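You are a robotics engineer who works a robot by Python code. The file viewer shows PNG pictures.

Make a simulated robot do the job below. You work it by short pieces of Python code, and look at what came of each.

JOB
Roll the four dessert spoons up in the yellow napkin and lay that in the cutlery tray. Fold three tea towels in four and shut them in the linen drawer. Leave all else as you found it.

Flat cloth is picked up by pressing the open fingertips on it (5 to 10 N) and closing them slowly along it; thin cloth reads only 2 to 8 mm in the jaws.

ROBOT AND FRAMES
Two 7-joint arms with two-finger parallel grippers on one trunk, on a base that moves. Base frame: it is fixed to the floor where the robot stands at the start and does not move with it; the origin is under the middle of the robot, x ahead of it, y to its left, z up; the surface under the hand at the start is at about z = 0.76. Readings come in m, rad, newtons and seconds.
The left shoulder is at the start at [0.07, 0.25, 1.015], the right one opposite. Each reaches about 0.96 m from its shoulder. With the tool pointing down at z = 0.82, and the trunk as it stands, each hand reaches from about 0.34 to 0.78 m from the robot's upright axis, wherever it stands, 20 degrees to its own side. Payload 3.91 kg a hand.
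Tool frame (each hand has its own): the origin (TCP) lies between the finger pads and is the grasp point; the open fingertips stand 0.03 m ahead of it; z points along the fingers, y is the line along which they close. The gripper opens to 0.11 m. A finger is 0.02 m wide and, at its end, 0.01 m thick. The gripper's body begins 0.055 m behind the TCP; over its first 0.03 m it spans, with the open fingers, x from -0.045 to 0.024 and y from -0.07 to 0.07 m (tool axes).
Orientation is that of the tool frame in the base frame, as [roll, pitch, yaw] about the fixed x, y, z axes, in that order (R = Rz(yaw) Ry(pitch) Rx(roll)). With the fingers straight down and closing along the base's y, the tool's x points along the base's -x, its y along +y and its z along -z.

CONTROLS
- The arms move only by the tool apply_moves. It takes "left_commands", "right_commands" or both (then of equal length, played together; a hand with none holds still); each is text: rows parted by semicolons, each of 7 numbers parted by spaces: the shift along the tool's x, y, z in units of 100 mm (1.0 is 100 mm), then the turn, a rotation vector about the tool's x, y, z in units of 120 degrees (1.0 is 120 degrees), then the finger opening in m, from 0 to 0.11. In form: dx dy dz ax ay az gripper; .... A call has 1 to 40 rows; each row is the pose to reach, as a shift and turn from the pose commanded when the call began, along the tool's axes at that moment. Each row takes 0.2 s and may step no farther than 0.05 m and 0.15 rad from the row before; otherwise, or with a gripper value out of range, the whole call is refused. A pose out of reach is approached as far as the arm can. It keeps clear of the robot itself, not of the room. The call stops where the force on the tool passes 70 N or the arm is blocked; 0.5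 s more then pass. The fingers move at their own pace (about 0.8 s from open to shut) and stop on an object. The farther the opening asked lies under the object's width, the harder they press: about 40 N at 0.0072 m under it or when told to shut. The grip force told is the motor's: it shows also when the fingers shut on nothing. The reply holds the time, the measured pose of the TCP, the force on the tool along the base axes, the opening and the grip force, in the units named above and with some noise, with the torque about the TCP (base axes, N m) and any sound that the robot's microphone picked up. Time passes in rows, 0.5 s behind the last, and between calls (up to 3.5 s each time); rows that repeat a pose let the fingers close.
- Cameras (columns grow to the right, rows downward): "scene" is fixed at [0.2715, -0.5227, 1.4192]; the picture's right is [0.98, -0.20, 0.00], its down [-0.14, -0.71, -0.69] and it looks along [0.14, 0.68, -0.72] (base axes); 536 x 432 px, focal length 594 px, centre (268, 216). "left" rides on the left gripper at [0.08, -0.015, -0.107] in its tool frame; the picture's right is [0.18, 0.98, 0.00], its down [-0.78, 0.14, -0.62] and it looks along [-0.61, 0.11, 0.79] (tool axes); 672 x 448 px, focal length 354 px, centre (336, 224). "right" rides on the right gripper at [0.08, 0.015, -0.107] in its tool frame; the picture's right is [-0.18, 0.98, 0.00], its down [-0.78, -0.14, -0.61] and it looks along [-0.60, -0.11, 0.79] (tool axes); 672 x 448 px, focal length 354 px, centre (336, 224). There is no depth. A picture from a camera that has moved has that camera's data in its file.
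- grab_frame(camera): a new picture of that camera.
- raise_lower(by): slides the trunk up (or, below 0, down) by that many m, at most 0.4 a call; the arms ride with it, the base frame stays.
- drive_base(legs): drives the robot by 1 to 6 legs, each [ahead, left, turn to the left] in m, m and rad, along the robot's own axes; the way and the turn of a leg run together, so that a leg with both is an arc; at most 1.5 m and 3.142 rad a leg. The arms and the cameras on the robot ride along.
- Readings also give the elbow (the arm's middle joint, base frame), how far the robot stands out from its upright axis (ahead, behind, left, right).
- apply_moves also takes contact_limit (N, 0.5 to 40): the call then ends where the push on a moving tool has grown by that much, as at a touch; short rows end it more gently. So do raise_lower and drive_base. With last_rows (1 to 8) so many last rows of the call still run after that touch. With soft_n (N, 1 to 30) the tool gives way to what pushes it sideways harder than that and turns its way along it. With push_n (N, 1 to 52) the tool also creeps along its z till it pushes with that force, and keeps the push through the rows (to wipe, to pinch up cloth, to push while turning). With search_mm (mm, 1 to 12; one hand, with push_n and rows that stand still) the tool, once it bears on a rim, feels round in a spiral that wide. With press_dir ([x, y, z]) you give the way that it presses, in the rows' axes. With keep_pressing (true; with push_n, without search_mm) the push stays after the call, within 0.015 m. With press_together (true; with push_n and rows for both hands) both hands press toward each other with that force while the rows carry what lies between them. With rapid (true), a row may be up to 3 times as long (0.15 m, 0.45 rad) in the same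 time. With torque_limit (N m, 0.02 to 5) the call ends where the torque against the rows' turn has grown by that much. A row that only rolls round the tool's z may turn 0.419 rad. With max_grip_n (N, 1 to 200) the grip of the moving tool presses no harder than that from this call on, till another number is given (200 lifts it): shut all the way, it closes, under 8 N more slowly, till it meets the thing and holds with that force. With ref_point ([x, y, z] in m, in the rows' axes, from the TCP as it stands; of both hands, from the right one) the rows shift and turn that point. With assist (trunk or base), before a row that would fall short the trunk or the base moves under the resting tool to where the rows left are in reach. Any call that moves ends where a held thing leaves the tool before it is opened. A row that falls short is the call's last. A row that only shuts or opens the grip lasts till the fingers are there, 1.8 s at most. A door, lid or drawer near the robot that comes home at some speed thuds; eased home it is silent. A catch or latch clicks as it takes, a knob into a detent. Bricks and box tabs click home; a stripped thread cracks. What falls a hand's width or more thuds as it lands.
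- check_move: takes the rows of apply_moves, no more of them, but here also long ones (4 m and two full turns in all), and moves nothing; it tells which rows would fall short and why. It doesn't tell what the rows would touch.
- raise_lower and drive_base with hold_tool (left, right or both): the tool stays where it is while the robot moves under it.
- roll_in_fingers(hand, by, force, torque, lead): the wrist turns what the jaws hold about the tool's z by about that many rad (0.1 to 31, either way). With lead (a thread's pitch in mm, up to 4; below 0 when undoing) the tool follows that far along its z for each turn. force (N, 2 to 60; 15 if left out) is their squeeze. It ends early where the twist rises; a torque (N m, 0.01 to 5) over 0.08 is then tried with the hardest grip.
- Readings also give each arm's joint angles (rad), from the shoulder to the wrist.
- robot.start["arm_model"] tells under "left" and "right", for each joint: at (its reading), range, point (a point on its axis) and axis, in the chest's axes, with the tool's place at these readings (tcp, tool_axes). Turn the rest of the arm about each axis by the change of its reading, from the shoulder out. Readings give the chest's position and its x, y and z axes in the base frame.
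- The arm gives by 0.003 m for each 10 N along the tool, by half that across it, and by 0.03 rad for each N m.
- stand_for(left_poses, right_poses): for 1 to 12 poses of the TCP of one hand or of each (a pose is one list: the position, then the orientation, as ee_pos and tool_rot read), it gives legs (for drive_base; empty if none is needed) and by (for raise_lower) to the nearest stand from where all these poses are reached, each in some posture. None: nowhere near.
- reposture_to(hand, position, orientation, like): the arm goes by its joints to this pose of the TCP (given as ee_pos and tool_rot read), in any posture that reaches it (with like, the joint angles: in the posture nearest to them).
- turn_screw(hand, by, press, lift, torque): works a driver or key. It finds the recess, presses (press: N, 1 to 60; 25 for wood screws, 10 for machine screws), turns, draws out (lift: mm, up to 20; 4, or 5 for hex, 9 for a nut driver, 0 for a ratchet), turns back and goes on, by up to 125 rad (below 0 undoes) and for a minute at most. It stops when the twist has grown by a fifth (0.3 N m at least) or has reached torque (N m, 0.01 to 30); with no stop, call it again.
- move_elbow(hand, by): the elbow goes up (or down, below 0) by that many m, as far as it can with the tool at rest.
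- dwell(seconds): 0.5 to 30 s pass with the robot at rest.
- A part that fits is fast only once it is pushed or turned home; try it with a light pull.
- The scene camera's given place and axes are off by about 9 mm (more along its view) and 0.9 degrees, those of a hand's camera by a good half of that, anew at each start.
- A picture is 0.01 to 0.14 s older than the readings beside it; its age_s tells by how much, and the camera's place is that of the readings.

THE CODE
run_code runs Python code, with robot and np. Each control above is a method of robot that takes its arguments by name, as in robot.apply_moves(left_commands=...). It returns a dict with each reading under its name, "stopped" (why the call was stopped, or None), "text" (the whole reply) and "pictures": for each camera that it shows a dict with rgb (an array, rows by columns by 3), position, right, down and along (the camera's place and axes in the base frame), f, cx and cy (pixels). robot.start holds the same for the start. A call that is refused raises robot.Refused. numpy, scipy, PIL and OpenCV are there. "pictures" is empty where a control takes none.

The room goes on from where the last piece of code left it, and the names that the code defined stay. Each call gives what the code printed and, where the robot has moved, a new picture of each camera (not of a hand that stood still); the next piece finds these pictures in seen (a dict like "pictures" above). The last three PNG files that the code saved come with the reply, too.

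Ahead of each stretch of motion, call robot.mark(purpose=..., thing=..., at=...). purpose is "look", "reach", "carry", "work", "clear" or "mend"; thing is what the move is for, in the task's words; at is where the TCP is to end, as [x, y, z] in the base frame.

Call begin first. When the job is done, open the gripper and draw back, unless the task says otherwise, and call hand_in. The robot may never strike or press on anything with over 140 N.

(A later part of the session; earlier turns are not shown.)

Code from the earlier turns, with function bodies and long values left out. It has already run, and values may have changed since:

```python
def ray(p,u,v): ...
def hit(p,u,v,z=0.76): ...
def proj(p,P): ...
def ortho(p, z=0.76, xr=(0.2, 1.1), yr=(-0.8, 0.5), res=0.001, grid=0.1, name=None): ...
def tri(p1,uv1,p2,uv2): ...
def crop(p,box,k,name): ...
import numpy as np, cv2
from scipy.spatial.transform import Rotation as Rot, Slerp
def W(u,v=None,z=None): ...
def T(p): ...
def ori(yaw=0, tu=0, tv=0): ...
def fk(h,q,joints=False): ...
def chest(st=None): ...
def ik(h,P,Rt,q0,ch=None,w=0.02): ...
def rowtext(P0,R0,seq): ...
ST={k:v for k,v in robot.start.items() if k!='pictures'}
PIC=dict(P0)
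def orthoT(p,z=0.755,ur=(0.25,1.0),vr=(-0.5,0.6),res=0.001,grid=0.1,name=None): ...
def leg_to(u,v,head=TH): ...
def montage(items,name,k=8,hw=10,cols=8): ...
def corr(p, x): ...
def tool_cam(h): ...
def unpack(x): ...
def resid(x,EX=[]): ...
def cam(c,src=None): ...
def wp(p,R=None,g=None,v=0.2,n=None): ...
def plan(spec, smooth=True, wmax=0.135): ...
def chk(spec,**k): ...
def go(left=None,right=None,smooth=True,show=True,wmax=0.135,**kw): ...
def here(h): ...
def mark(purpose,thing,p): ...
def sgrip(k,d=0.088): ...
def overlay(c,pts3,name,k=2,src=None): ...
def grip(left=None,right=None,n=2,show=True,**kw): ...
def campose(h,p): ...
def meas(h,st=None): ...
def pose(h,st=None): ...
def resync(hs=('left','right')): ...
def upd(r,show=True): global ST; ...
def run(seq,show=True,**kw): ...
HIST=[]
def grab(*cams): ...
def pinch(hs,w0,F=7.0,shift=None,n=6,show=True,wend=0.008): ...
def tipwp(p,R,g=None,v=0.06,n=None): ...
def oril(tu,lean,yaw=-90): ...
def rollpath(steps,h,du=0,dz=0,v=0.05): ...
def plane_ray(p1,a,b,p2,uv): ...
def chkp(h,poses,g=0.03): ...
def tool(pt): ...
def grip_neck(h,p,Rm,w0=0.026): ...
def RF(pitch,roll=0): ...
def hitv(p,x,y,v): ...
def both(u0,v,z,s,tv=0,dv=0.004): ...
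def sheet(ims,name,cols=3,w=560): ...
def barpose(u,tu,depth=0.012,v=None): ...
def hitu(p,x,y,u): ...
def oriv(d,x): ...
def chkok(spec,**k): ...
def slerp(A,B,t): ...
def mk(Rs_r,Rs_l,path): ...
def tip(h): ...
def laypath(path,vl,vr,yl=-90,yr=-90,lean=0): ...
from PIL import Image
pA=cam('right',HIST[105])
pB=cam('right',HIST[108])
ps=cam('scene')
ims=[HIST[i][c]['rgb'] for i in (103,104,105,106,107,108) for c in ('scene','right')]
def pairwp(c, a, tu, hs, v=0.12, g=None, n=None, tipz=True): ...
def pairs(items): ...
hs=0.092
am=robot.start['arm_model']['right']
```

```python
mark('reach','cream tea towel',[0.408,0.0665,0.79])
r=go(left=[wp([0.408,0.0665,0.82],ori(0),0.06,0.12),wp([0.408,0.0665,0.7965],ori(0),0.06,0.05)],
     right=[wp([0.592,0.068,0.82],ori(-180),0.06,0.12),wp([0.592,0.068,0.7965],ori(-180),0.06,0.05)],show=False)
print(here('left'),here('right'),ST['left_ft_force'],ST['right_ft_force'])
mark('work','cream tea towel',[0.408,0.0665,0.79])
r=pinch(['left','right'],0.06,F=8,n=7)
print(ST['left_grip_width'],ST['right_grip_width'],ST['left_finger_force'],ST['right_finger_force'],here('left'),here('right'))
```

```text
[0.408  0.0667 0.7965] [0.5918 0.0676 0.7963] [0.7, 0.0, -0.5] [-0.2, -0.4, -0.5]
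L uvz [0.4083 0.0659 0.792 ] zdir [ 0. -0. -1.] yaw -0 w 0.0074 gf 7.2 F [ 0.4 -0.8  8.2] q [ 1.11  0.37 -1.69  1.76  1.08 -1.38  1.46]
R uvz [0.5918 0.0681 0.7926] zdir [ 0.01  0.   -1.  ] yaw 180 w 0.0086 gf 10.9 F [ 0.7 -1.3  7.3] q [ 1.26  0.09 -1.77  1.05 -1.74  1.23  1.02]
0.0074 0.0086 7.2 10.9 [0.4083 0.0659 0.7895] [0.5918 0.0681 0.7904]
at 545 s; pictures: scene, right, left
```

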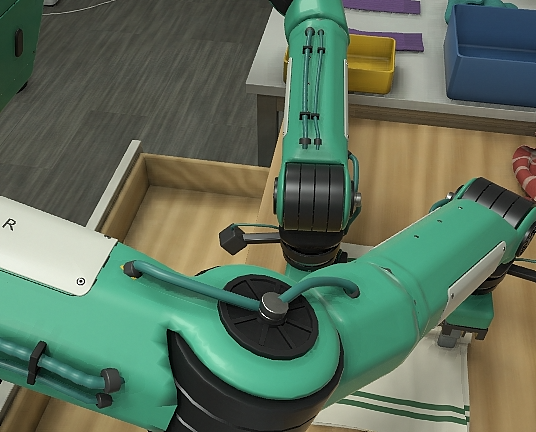

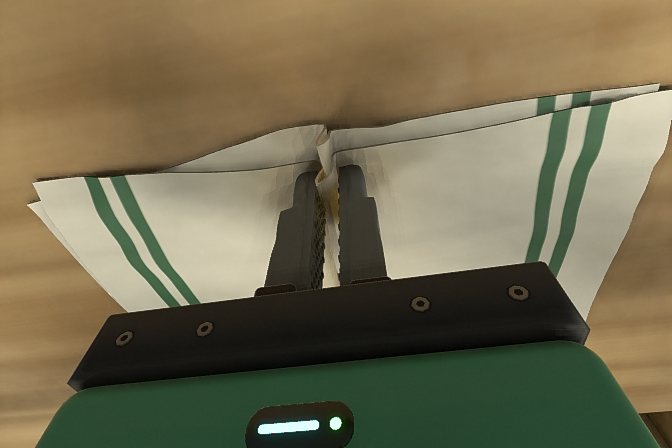

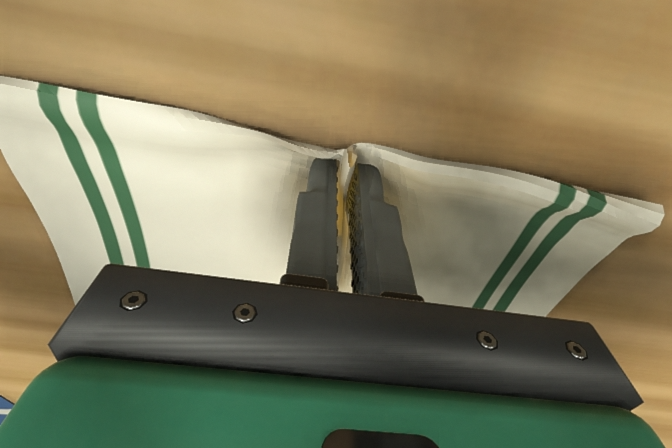

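```python
mark('work','cream tea towel',[0.408,0.0665,0.96])
sp=pairs([((0.5,0.067,0.80),0,0,hs,0.08),((0.5,0.067,0.925),0,0,hs,0.12)])
r=go(**sp,max_grip_n=30)
print(ST['left_grip_width'],ST['right_grip_width'],ST['left_finger_force'],ST['right_finger_force'],ST['left_ft_force'],ST['right_ft_force'])
```

```text
L uvz [0.409  0.067  0.9542] zdir [-0.01  0.01 -1.  ] yaw -0 w 0.0034 gf 40.1 F [1.5 0.5 0.1] q [ 1.31  0.4  -1.52  1.94  1.33 -1.62  1.53]
R uvz [0.5935 0.0665 0.9537] zdir [-0.   -0.01 -1.  ] yaw -180 w 0.0031 gf 40.0 F [-0.6  0.4  0.5] q [ 1.48  0.17 -1.67  1.26 -1.62  1.44  1.09]
0.0034 0.0031 40.1 40.0 [1.6, -0.1, 0.1] [-0.4, 0.6, 0.5]
at 547 s; pictures: scene, right, left
```

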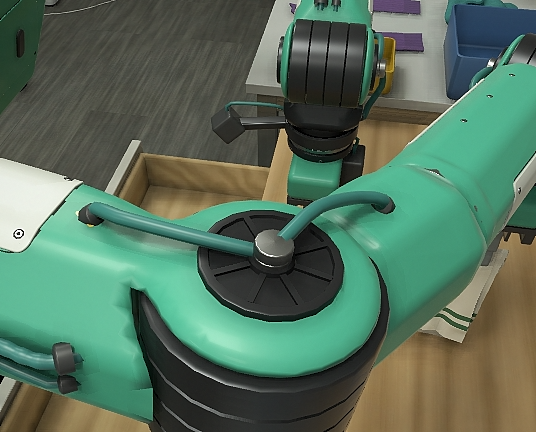

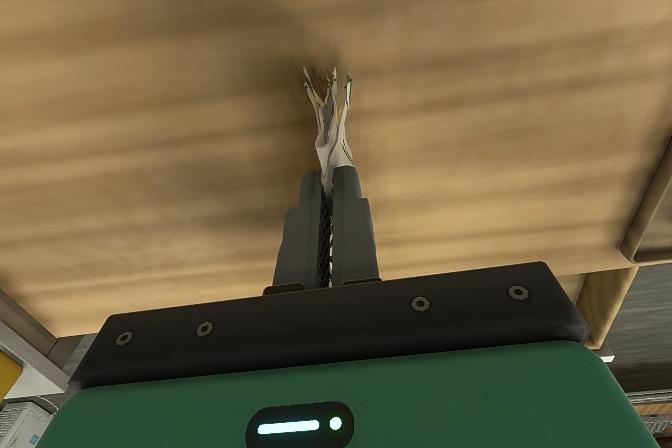

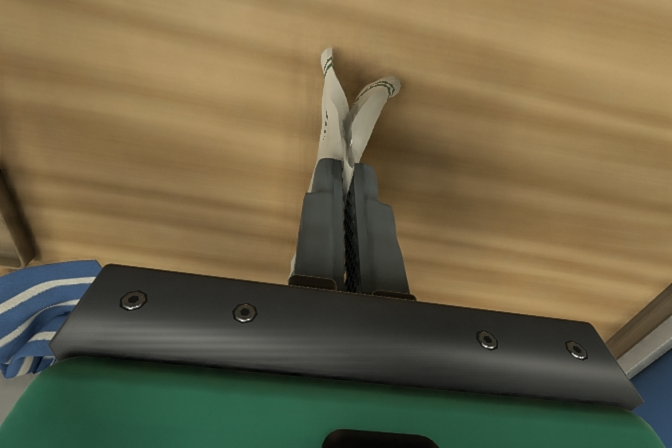

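```python
def drawer_path(vc,hs,L=0.14,a=-90,te=6,u0=0.285,du=0):
    zf=0.641
    return [((u0+du,vc,zf+L+0.004),a,2,hs,0.15),((u0-0.055+du,vc,zf+0.66*L),a,te*0.7,hs,0.12),((u0-0.055-0.43*L+du,vc,zf+0.034),a,te,hs,0.12),((u0-0.055-0.57*L+du,vc,zf+0.014),a,te,hs,0.07)]
vc=-0.178
carry=[((0.455,0.0,0.935),-30,0,hs,0.2),((0.37,-0.09,0.935),-60,0,hs,0.2),((0.27,vc,0.92),-90,0,hs,0.2)]
for te in (0,6,10):
    sp=pairs(carry+drawer_path(vc,hs,te=te)); print(te,sp['right'][-1]['p']); chkok(sp)
```

```text
0 [ 0.1502 -0.27    0.685 ]
30 rows: every row is in reach
6 [ 0.1471 -0.27    0.6848]
30 rows: every row is in reach
10 [ 0.145  -0.27    0.6845]
30 rows: right hand would fall short: row 27, 28, 29, 30 (row 27: joint 5, 7 at its end (1 is at the shoulder); short by 0.011 m and 0.017 rad; another posture of the arm reaches the last pose; with assist the robot looks for a place from which the rows are in reach)
at 549 s; pictures: scene
```

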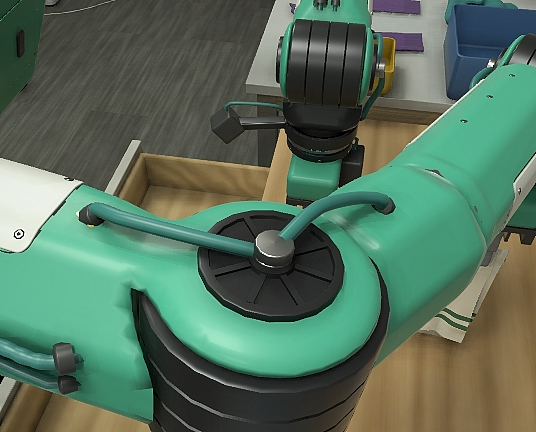

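```python
mark('carry','cream tea towel',[0.15,vc+hs,0.685])
carry=[((0.455,0.0,0.945),-30,0,hs,0.18),((0.36,-0.09,0.95),-60,0,hs,0.18),((0.265,vc,0.925),-90,0,hs,0.16),((0.275,vc,0.80),-90,1,hs,0.13)]
sp=pairs(carry)
if chkok(sp): r=go(**sp)
```

```text
20 rows: every row is in reach
L uvz [ 0.2755 -0.0874  0.8282] zdir [ 0.01  0.   -1.  ] yaw -90 w 0.0032 gf 39.8 F [ 0.4 -2.2  0.2] q [ 1.21 -0.04 -1.86  1.8   1.14 -1.42  0.36]
R uvz [ 0.274  -0.2726  0.8315] zdir [ 0.01 -0.   -1.  ] yaw 90 w 0.0031 gf 40.0 F [-0.1  1.6  0. ] q [ 1.19  1.27 -1.91  2.33 -2.18  1.17  2.77]
at 553 s; pictures: scene, right, left
```

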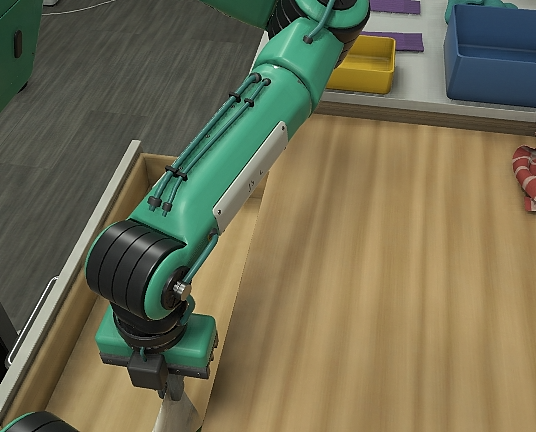

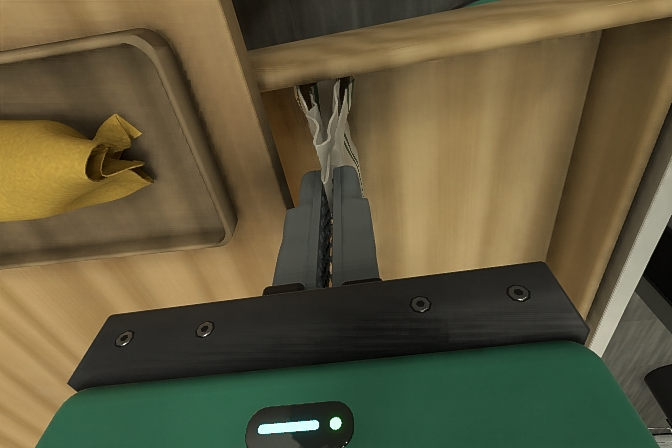

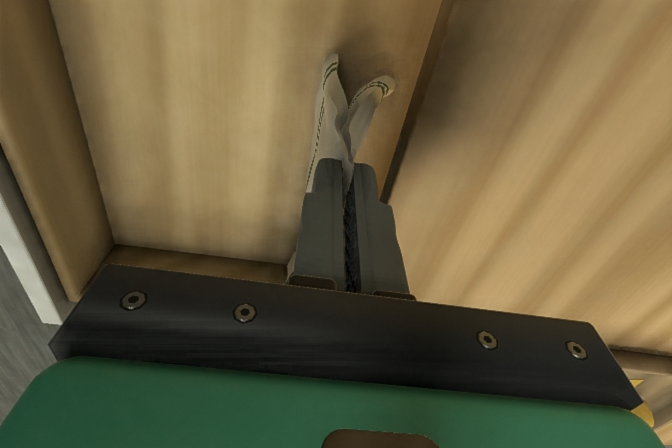

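```python
vc=-0.174; hs2=0.0915
mark('carry','cream tea towel',[0.15,vc+hs,0.685])
sp=pairs([((0.281,vc,0.787),-90,1,hs2,0.1),((0.238,vc,0.752),-90,3,hs2,0.12),((0.175,vc,0.685),-90,5,hs2,0.12),((0.152,vc,0.657),-90,5,hs2,0.07)])
if chkok(sp): r=go(**sp,contact_limit=None) if False else go(**sp)
```

```text
11 rows: every row is in reach
L uvz [ 0.1481 -0.0834  0.6869] zdir [ 0.09 -0.   -1.  ] yaw -90 w 0.0032 gf 39.9 F [ 1.4 -0.8  2. ] q [ 0.93 -0.16 -2.15  1.71  0.77 -1.34  0.62]
R uvz [ 0.1508 -0.2672  0.6885] zdir [ 0.08  0.   -1.  ] yaw 90 w 0.0031 gf 40.3 F [-0.1  0.2  0.2] q [ 0.4   1.2  -1.65  2.21 -2.85  1.02  3.01]
at 557 s; pictures: scene, right, left
```

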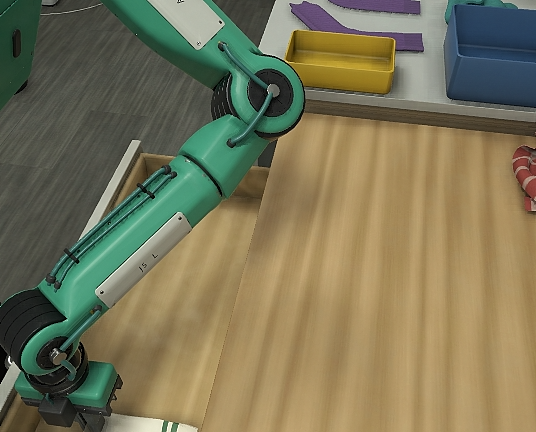

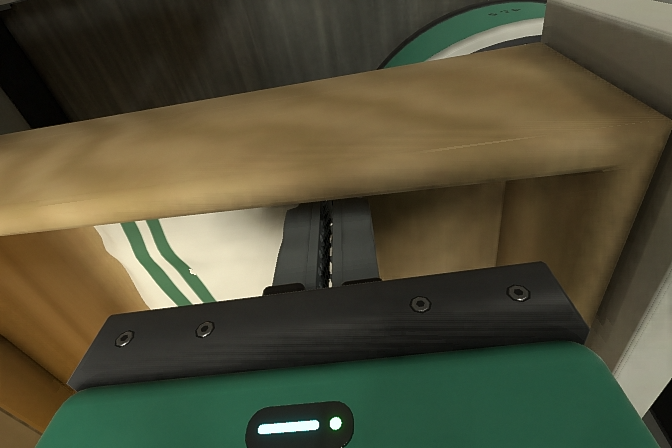

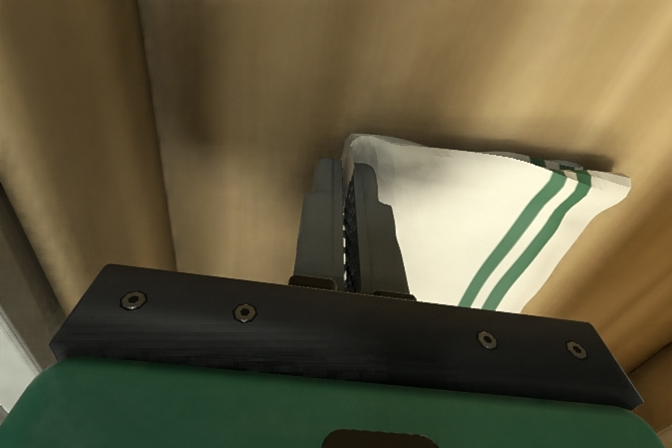

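```python
mark('clear','cream tea towel',[0.17,vc+hs,0.85])
sp=pairs([((0.152,vc,0.659),-90,4,hs2,0.05,0.012,2),((0.148,vc,0.667),-90,1,hs2,0.05,0.024,2),((0.128,vc,0.678),-90,-3,hs2,0.06,0.026,2),((0.135,vc,0.72),-90,-3,hs2,0.12,0.03),((0.22,vc,0.83),-90,0,hs2,0.2,0.05)])
if chkok(sp): r=go(**sp,max_grip_n=200)
```

```text
12 rows: every row is in reach
L uvz [ 0.2213 -0.0797  0.8597] zdir [ 0.    0.01 -1.  ] yaw -90 w 0.0504 gf 0.0 F [ 0.7  0.1 -0.7] q [ 1.2  -0.07 -1.83  1.94  1.14 -1.5   0.5 ]
R uvz [ 0.2212 -0.2658  0.8591] zdir [-0. -0. -1.] yaw 90 w 0.0504 gf 0.0 F [0.6 0.4 0.4] q [ 0.6   1.35 -1.3   2.48 -2.25  1.33  2.76]
at 560 s; pictures: scene, right, left
```

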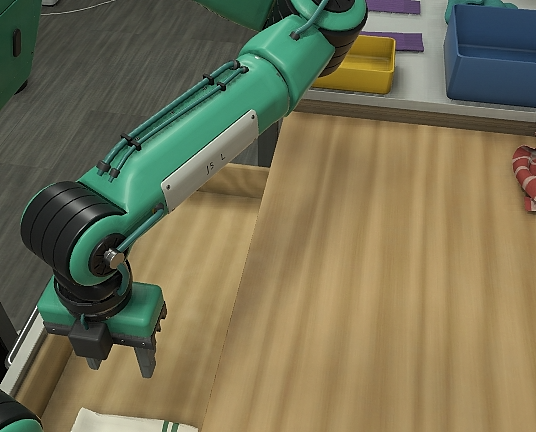

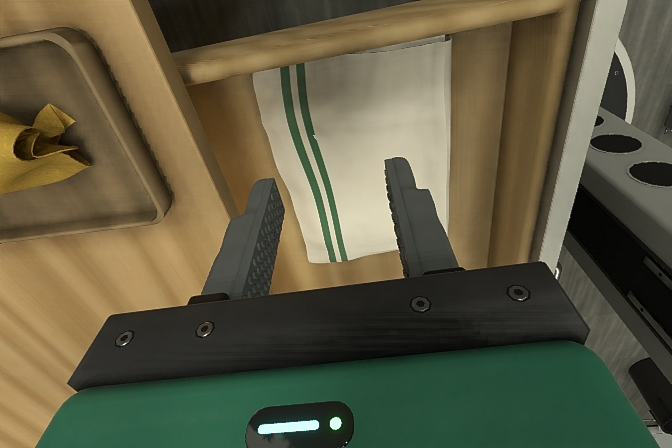

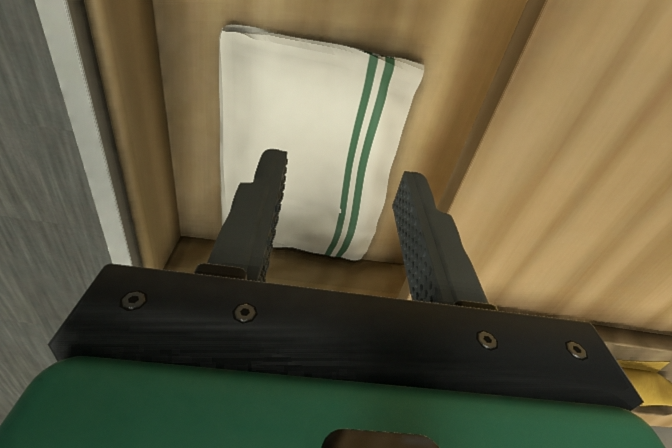

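```python
grab('scene','left','right')
a=orthoT(cam('right',HIST[108]),z=0.765,ur=(0.6,0.95),vr=(-0.45,-0.08),res=0.0005,grid=0.05)
b=orthoT(cam('right',HIST[107]),z=0.765,ur=(0.6,0.95),vr=(-0.45,-0.08),res=0.0005,grid=0.05)
c=crop(cam('right',HIST[108]),(340,80,560,270),4,'/tmp/c.png')
sheet([a,b,c],'/tmp/s.png',cols=3,w=660)
orthoT(cam('left'),z=0.648,ur=(0.0,0.35),vr=(-0.35,0.05),res=0.0005,grid=0.05,name='/tmp/o.png')
# which pictures show the blue towel
best=[]
for i,h in enumerate(HIST):
    for c in ('left','right','scene'):
        if c not in h: continue
        p=h[c]; uv,d=proj(p,W([0.77,-0.25,0.77])[None]); uv=uv[0]
        if d[0]>0 and 60<uv[0]<p['rgb'].shape[1]-60 and 20<uv[1]<(260 if c!='scene' else 420): best.append((i,c,round(float(d[0]),2)))
print(best)
```

```text
[(30, 'right', 0.42), (48, 'left', 0.66), (49, 'left', 0.67), (56, 'left', 0.64), (86, 'right', 0.5), (87, 'right', 0.55), (94, 'left', 0.49), (96, 'left', 0.49), (97, 'left', 0.89), (98, 'left', 0.9), (99, 'left', 0.61), (100, 'left', 0.63), (101, 'left', 0.62), (102, 'left', 0.64), (103, 'left', 0.7), (107, 'right', 0.34), (108, 'right', 0.42)]
at 560 s; pictures: c.png, s.png, o.png
```

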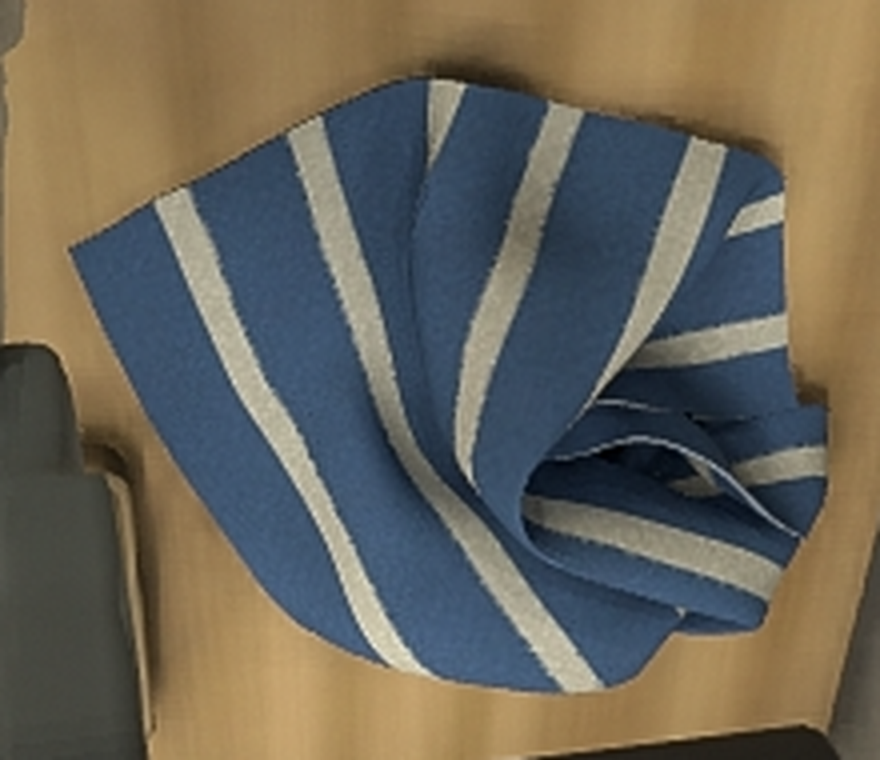

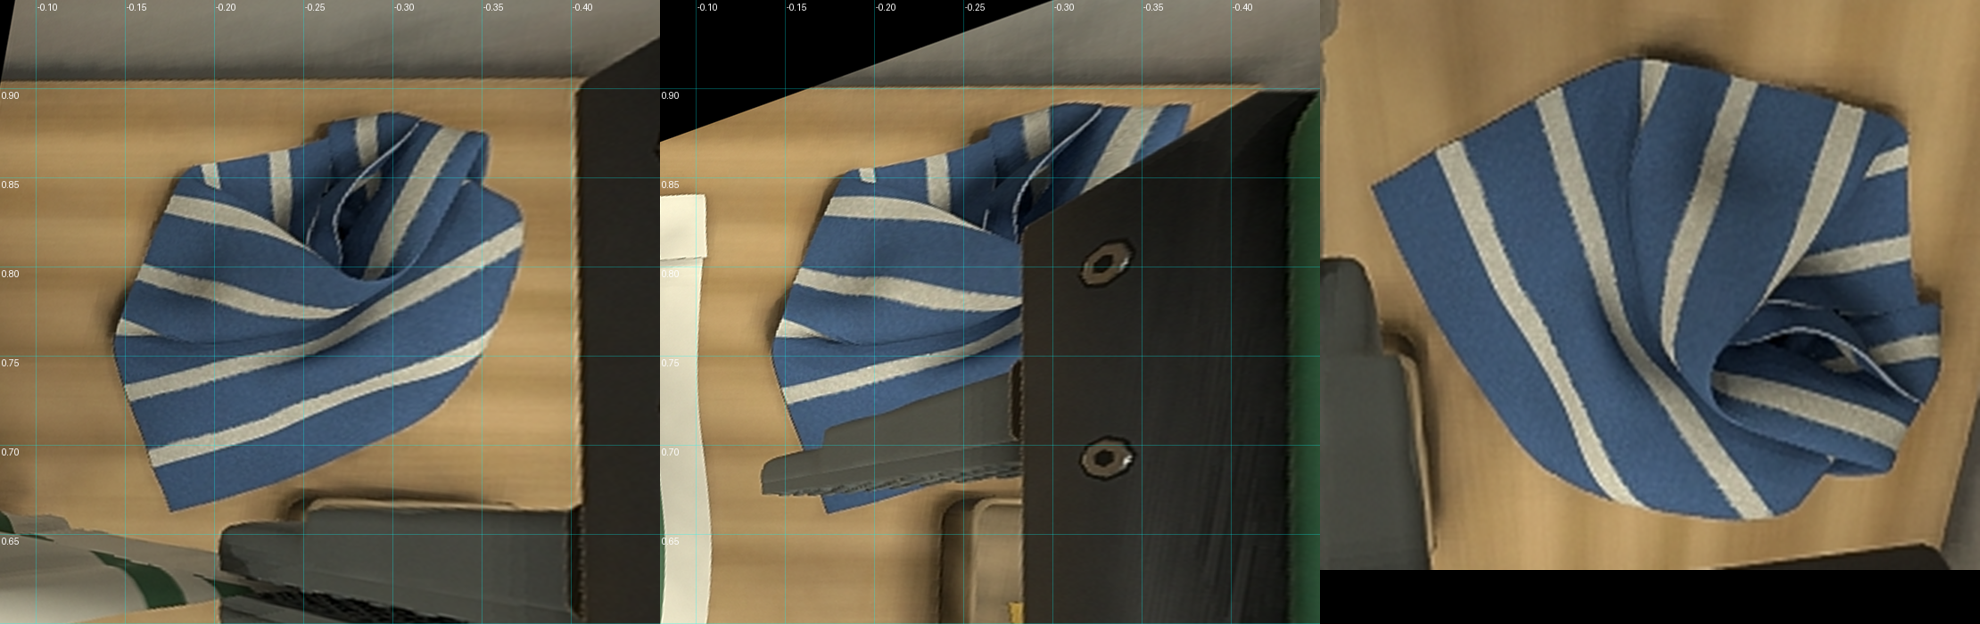

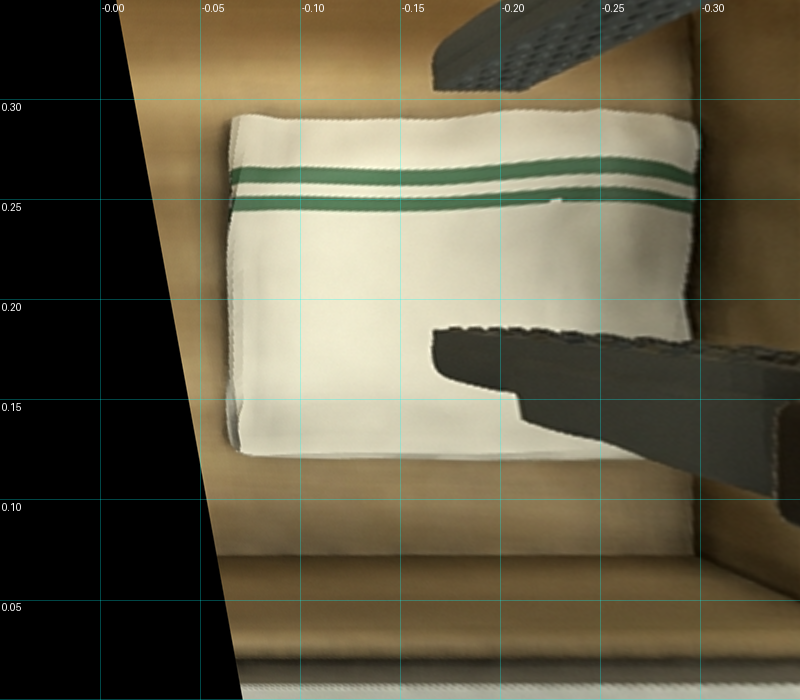

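```python
A=np.array([0.6635,-0.1755]); dg=np.array([np.cos(np.radians(-26)),np.sin(np.radians(-26))])
G=A+0.038*dg; print(G)
for y in (-296,-116):
    mid=(-270+y)/2
    Rw=[wp([0.36,-0.23,0.89],ori(-270+(y+270)*0.33),0.044,0.22),wp([0.55,-0.2,0.90],ori(-270+(y+270)*0.75),0.044,0.22),wp([G[0],G[1],0.85],ori(y),0.044,0.2),wp([G[0],G[1],0.795],ori(y),0.044,0.1),
        wp([0.68,-0.12,0.96],ori(y)),wp([0.65,-0.02,1.16],ori(y,10)),wp([0.58,0.03,1.35],ori(y,20))]
    print(y); chkok(dict(right=Rw))
for y in (-296,-116):
    print(robot.stand_for(right_poses=[list(W([G[0],G[1],0.79]))+list(Rot.from_matrix(ori(y)).as_euler('xyz'))])['text'][:200])
```

```text
[ 0.6977 -0.1922]
-296
33 rows: every row is in reach
-116
41 rows: every row is in reach
legs: [[0.075, 0.0, 0.0]]
by: -0.2
legs: [[0.075, 0.0, 0.0]]
by: -0.2
at 560 s; pictures: scene
```

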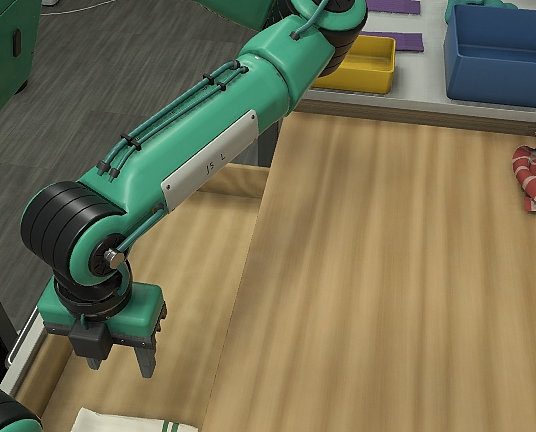

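```python
y=-296
Rw=[wp([0.36,-0.235,0.89],ori(-278),0.044,0.22),wp([0.55,-0.205,0.895],ori(-290),0.044,0.22),wp([G[0]-0.005,G[1],0.845],ori(y),0.044,0.16)]
Lw=[wp([0.30,0.06,0.93],ori(-90,0,-20),0.06,0.235),wp([0.42,0.22,0.98],ori(-90,0,-45),0.06,0.235),wp([0.54,0.33,0.99],ori(-90,0,-68),0.06,0.2)]
mark('reach','blue tea towel',[G[0],G[1],0.79])
if chkok(dict(left=Lw,right=Rw)): r=go(left=Lw,right=Rw)
orthoT(cam('right'),z=0.762,ur=(0.6,0.85),vr=(-0.33,-0.08),res=0.0004,grid=0.05,name='/tmp/o.png')
```

```text
14 rows: every row is in reach
L uvz [0.5402 0.3294 0.9876] zdir [-0.   -0.93 -0.38] yaw -90 w 0.0602 gf 0.0 F [-0.1 -0.1  0.1] q [ 1.04  1.05 -1.27  1.5   2.55 -1.11 -1.59]
R uvz [ 0.692  -0.1901  0.8433] zdir [-0. -0. -1.] yaw 64 w 0.0444 gf 0.1 F [ 0.4  0.1 -0.4] q [ 1.13  0.4  -1.18  0.92 -2.02  1.48  2.49]
at 564 s; pictures: scene, right, left, o.png
```

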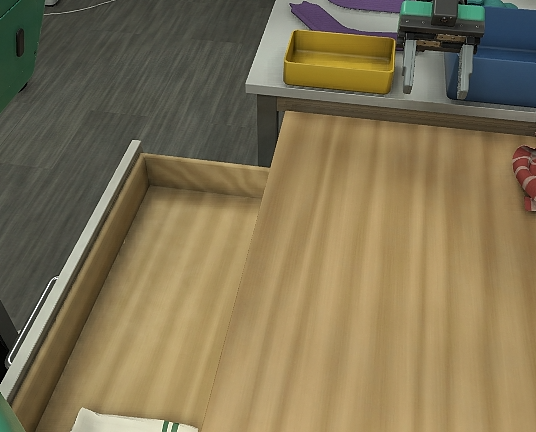

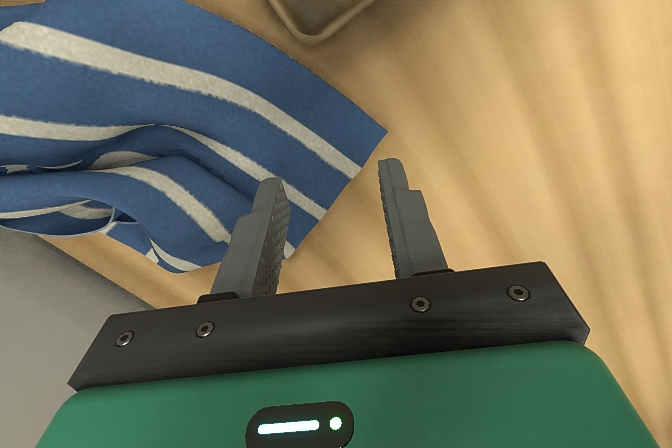

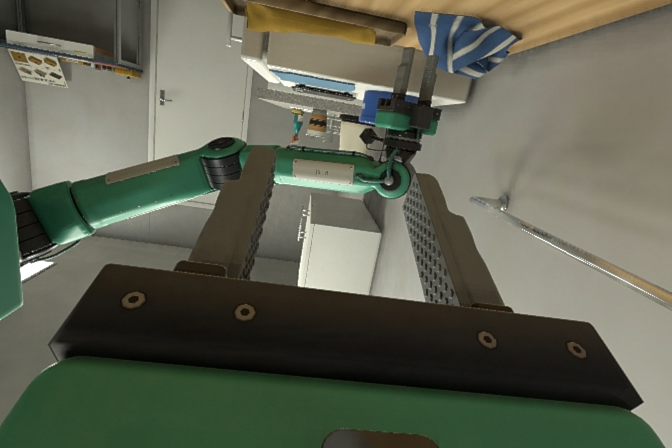

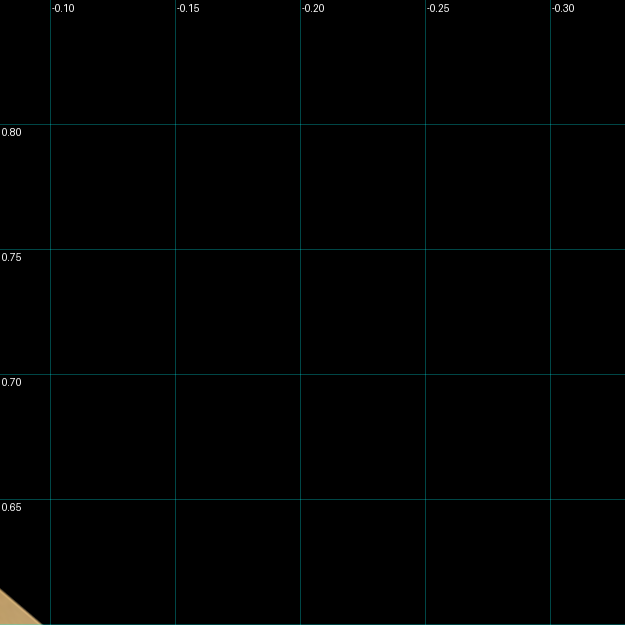

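```python
grab()
pr=cam('right')
print(T(hit(pr,387.5,131,0.7615)))
orthoT(pr,z=0.762,ur=(0.6,0.85),vr=(-0.33,-0.08),res=0.0004,grid=0.05,name='/tmp/o.png')
crop(cam('left'),(390,0,540,100),6,'/tmp/c.png')
```

```text
[ 0.6644 -0.177   0.7615]
at 564 s; pictures: o.png, c.png
```

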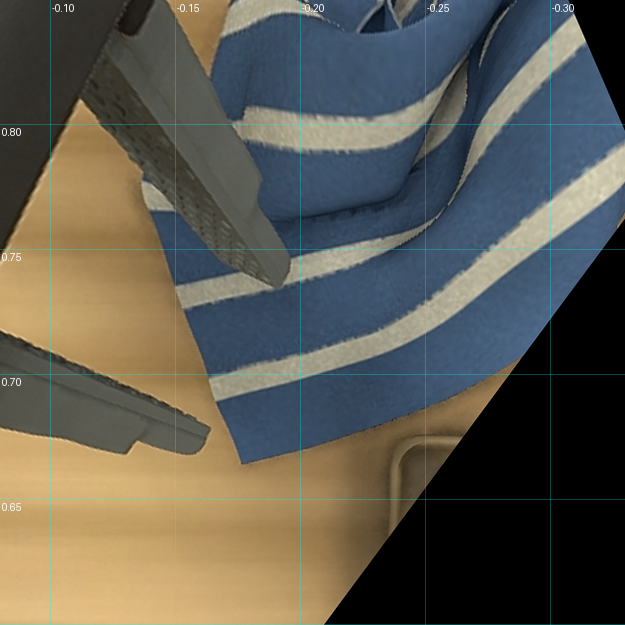

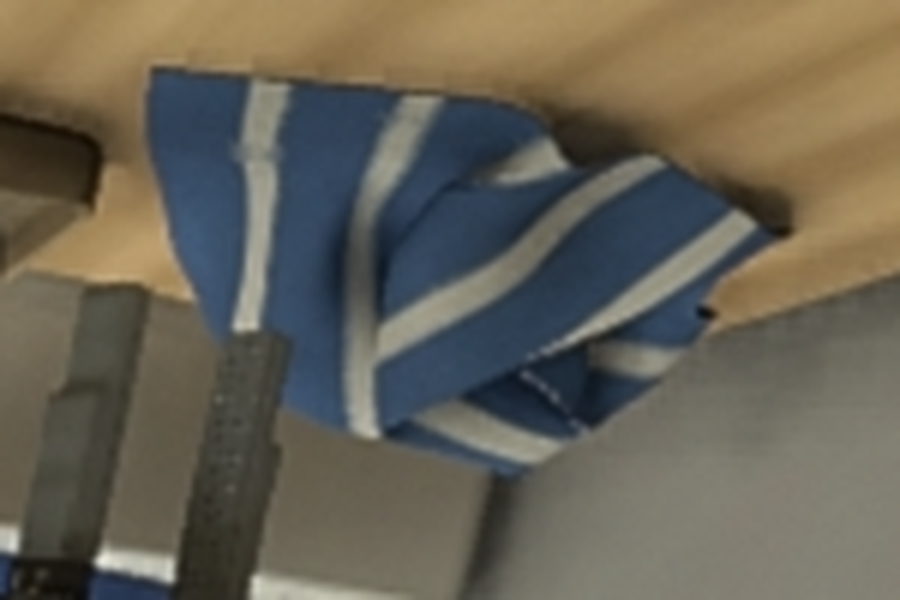

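```python
A=np.array([0.6644,-0.177]); dg=np.array([np.cos(np.radians(-27)),np.sin(np.radians(-27))]); G=A+0.036*dg
mark('reach','blue tea towel',[G[0],G[1],0.79])
r=go(right=[wp([G[0],G[1],0.815],ori(-297),0.042,0.1),wp([G[0],G[1],0.7945],ori(-297),0.042,0.05)],show=False)
print(here('right'),ST['right_ft_force'])
mark('work','blue tea towel',[G[0],G[1],0.79])
r=pinch(['right'],0.042,F=7,n=6)
```

```text
[ 0.6966 -0.1934  0.7945] [-0.5, -0.5, -0.5]
R uvz [ 0.6975 -0.1929  0.7914] zdir [-0.    0.01 -1.  ] yaw 63 w 0.0025 gf 24.3 F [-0.3 -0.1  5.9] q [ 1.09  0.33 -1.2   0.75 -2.03  1.38  2.42]
at 570 s; pictures: scene, right
```

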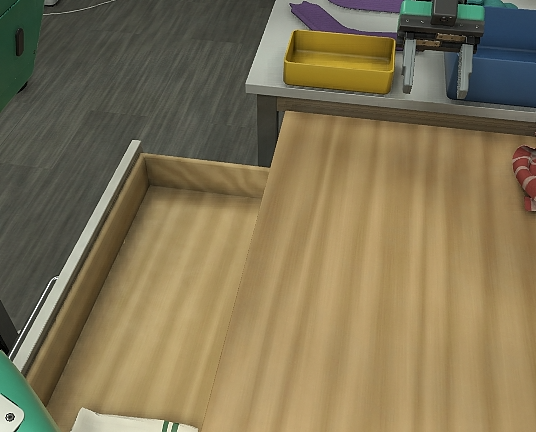

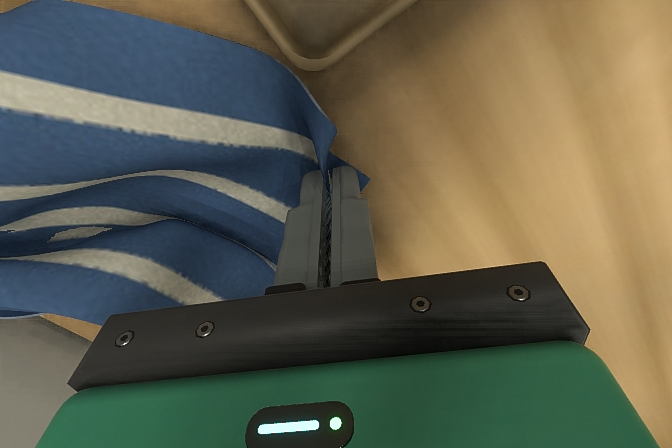

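```python
Rw=[wp([0.695,-0.18,0.86],ori(-295),v=0.12),wp([0.685,-0.11,1.0],ori(-288),v=0.2),wp([0.66,-0.03,1.17],ori(-280,5),v=0.2),wp([0.60,0.03,1.345],ori(-270,10),v=0.18)]
mark('work','blue tea towel',[0.60,0.03,1.345])
if chkok(dict(right=Rw)): r=go(right=Rw,max_grip_n=30)
grab(); print(T(ST['right_elbow']))
Image.fromarray(PIC['left']['rgb']).rotate(180).resize((1008,672),Image.LANCZOS).save('/tmp/l.png')
```

```text
18 rows: every row is in reach
R uvz [0.5976 0.0343 1.3417] zdir [ 0.17  0.   -0.98] yaw 90 w 0.0027 gf 23.8 F [-0.6 -0.3 -0.2] q [ 2.04  0.2  -1.52  1.16 -1.35  1.78  2.56]
[ 0.3605 -0.2609  1.416 ]
at 574 s; pictures: scene, right, l.png
```

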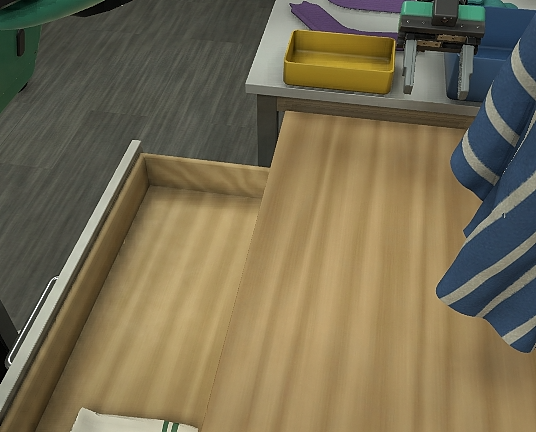

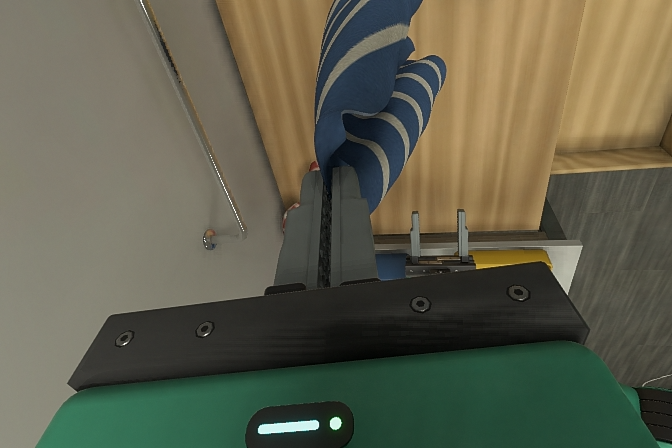

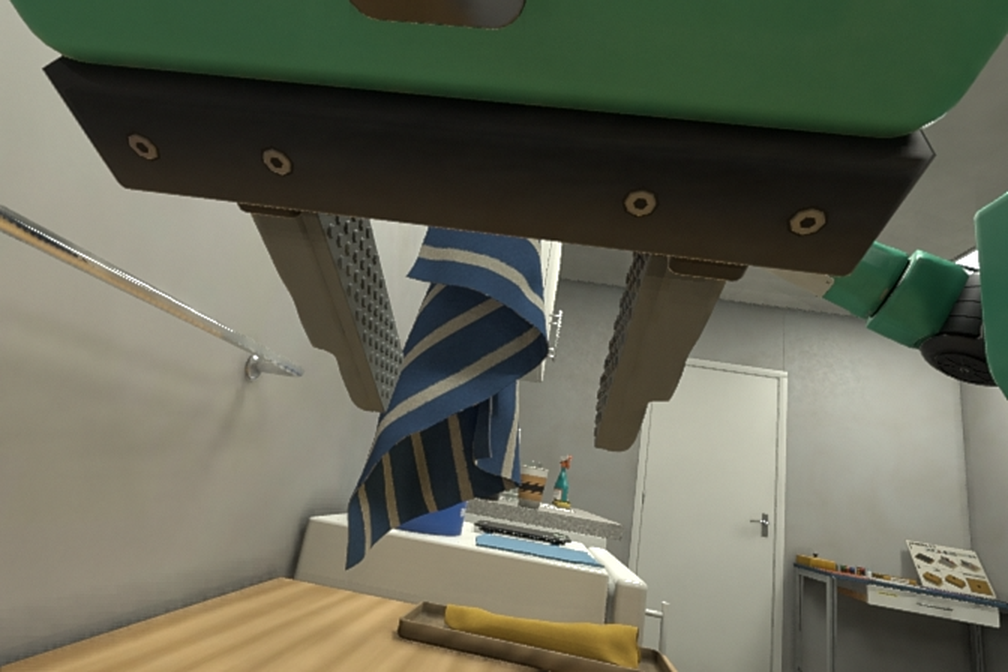

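```python
pl=cam('left'); ps=cam('scene'); pr=cam('right'); HB0=len(HIST)-1
def rot_px(x,y,k=1.5): return (672-x/k,448-y/k)
o=T(pl['position']); print(o, tip('right'))
for nm,px in [('D',rot_px(408,277)),('C',rot_px(347,568)),('fold',rot_px(547,350)),('B?',rot_px(490,459))]:
    d=T(ray(pl,*px)); 
    print(nm,[ (o+d*(v-o[1])/d[1]).round(3).tolist() for v in (0.12,0.08,0.04,0.0)])
p,e=tri(pl,rot_px(547,350),ps,(451,165)); print(T(p),e)
p,e=tri(pl,rot_px(547,350),pr,(443,60)); print(T(p),e)
a=crop(pl,(290,50,460,320),4,'/tmp/c.png').rotate(180); b=crop(pr,(290,0,470,230),4,'/tmp/c.png'); c=crop(ps,(416,0,536,360),3,'/tmp/c.png')
S=Image.new('RGB',(a.width+b.width+c.width,1080)); S.paste(a,(0,0)); S.paste(b,(a.width,0)); S.paste(c,(a.width+b.width,0)); S.save('/tmp/c.png')
```

```text
[0.5252 0.4578 0.9519] [0.6028 0.0343 1.3122]
D [[0.636, 0.12, 1.081], [0.65, 0.08, 1.096], [0.663, 0.04, 1.111], [0.676, 0.0, 1.127]]
C [[0.632, 0.12, 0.891], [0.645, 0.08, 0.884], [0.658, 0.04, 0.877], [0.67, 0.0, 0.87]]
fold [[0.533, 0.12, 1.043], [0.534, 0.08, 1.054], [0.535, 0.04, 1.065], [0.536, 0.0, 1.075]]
B? [[0.558, 0.12, 0.968], [0.562, 0.08, 0.97], [0.566, 0.04, 0.972], [0.57, 0.0, 0.974]]
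[0.5348 0.051  1.0616] 0.00020832043369933682
[0.5369 0.0503 1.0617] 0.003882414055773164
at 574 s; pictures: c.png
```

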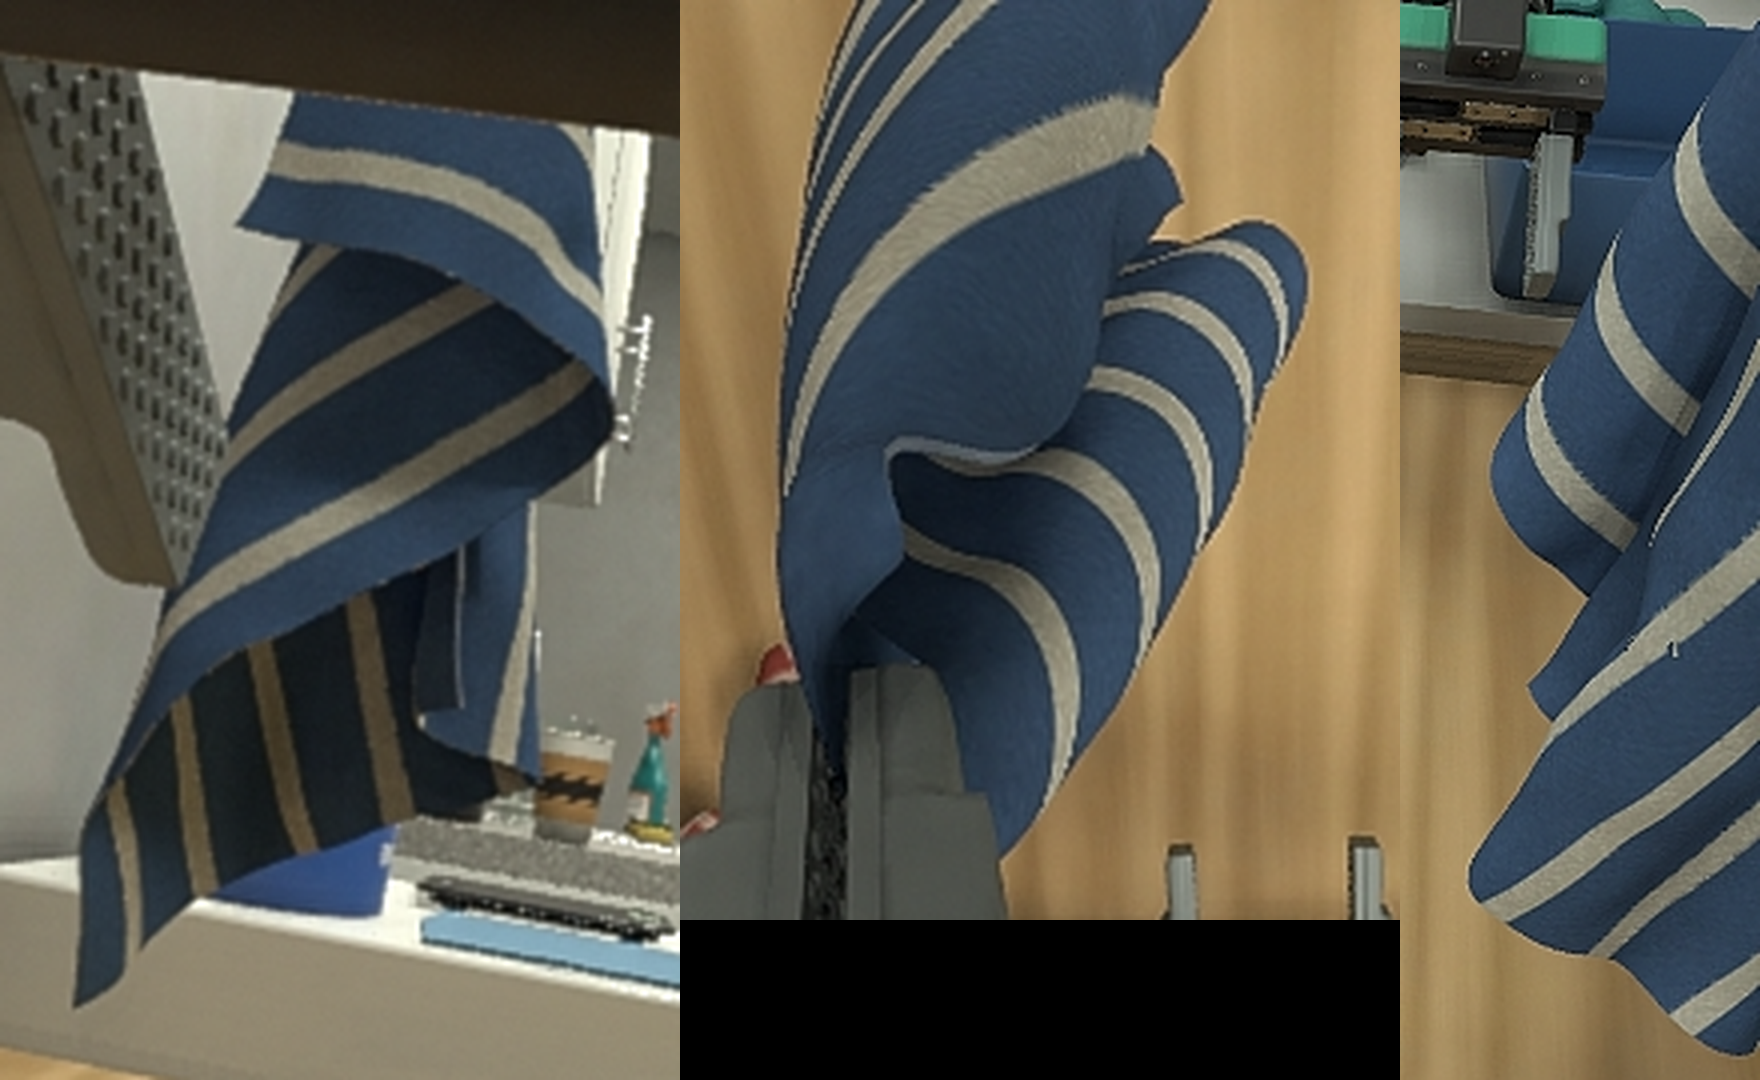

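```python
Rw=[wp([0.585,0.075,1.285],ori(-180,5),v=0.1)]
mark('work','blue tea towel',[0.585,0.075,1.285])
if chkok(dict(right=Rw)): r=go(right=Rw)
grab(); print(T(ST['right_elbow'])); HB1=len(HIST)-1
Image.fromarray(PIC['left']['rgb']).rotate(180).resize((1008,672),Image.LANCZOS).save('/tmp/l.png')
```

```text
12 rows: every row is in reach
R uvz [0.5844 0.0766 1.2831] zdir [ 0.09 -0.   -1.  ] yaw 180 w 0.0024 gf 24.4 F [-0.2 -0.6  0.1] q [ 1.91  0.13 -1.46  1.18 -1.4   1.8   1.08]
[ 0.3841 -0.2337  1.3709]
at 578 s; pictures: scene, right, l.png
```

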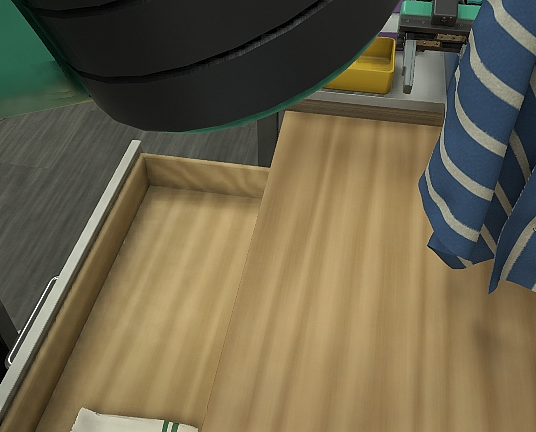

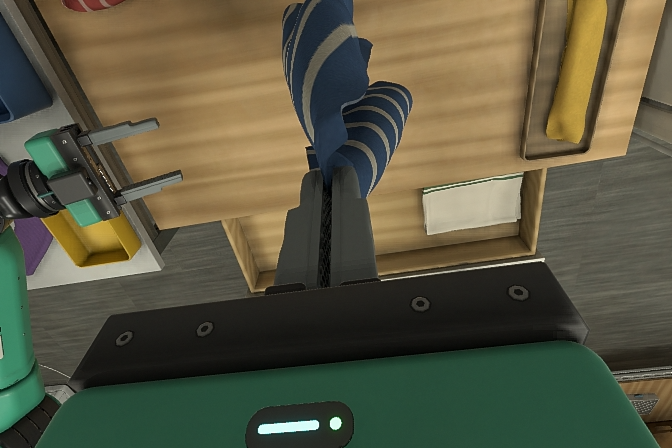

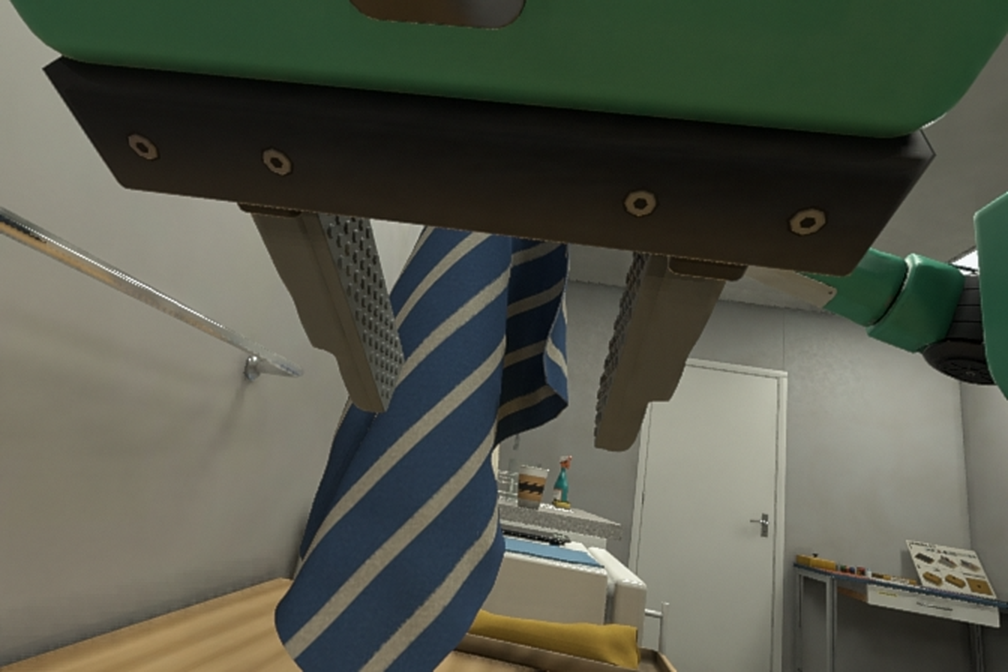

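```python
pl=cam('left'); ps=cam('scene'); pr=cam('right')
a=crop(pl,(270,150,370,320),6,'/tmp/c.png'); b=crop(pr,(280,100,380,200),6,'/tmp/c.png'); c=crop(ps,(400,0,500,200),5,'/tmp/c.png')
S=Image.new('RGB',(a.width+b.width+c.width,1020)); S.paste(a,(0,0)); S.paste(b,(a.width,0)); S.paste(c,(a.width+b.width,0)); S.save('/tmp/c.png')
for px in [(306,148),(308,168)]:
    p,e=tri(pl,rot_px(544,380),pr,px); print(px,T(p),e)
p,e=tri(pl,rot_px(544,380),cam('left',HIST[HB0]),rot_px(408,277))
```

```text
(306, 148) [0.5295 0.1229 1.0234] 0.004936246334847648
(308, 168) [0.5194 0.1238 1.0278] 0.027083869350118153
at 578 s; pictures: c.png
```

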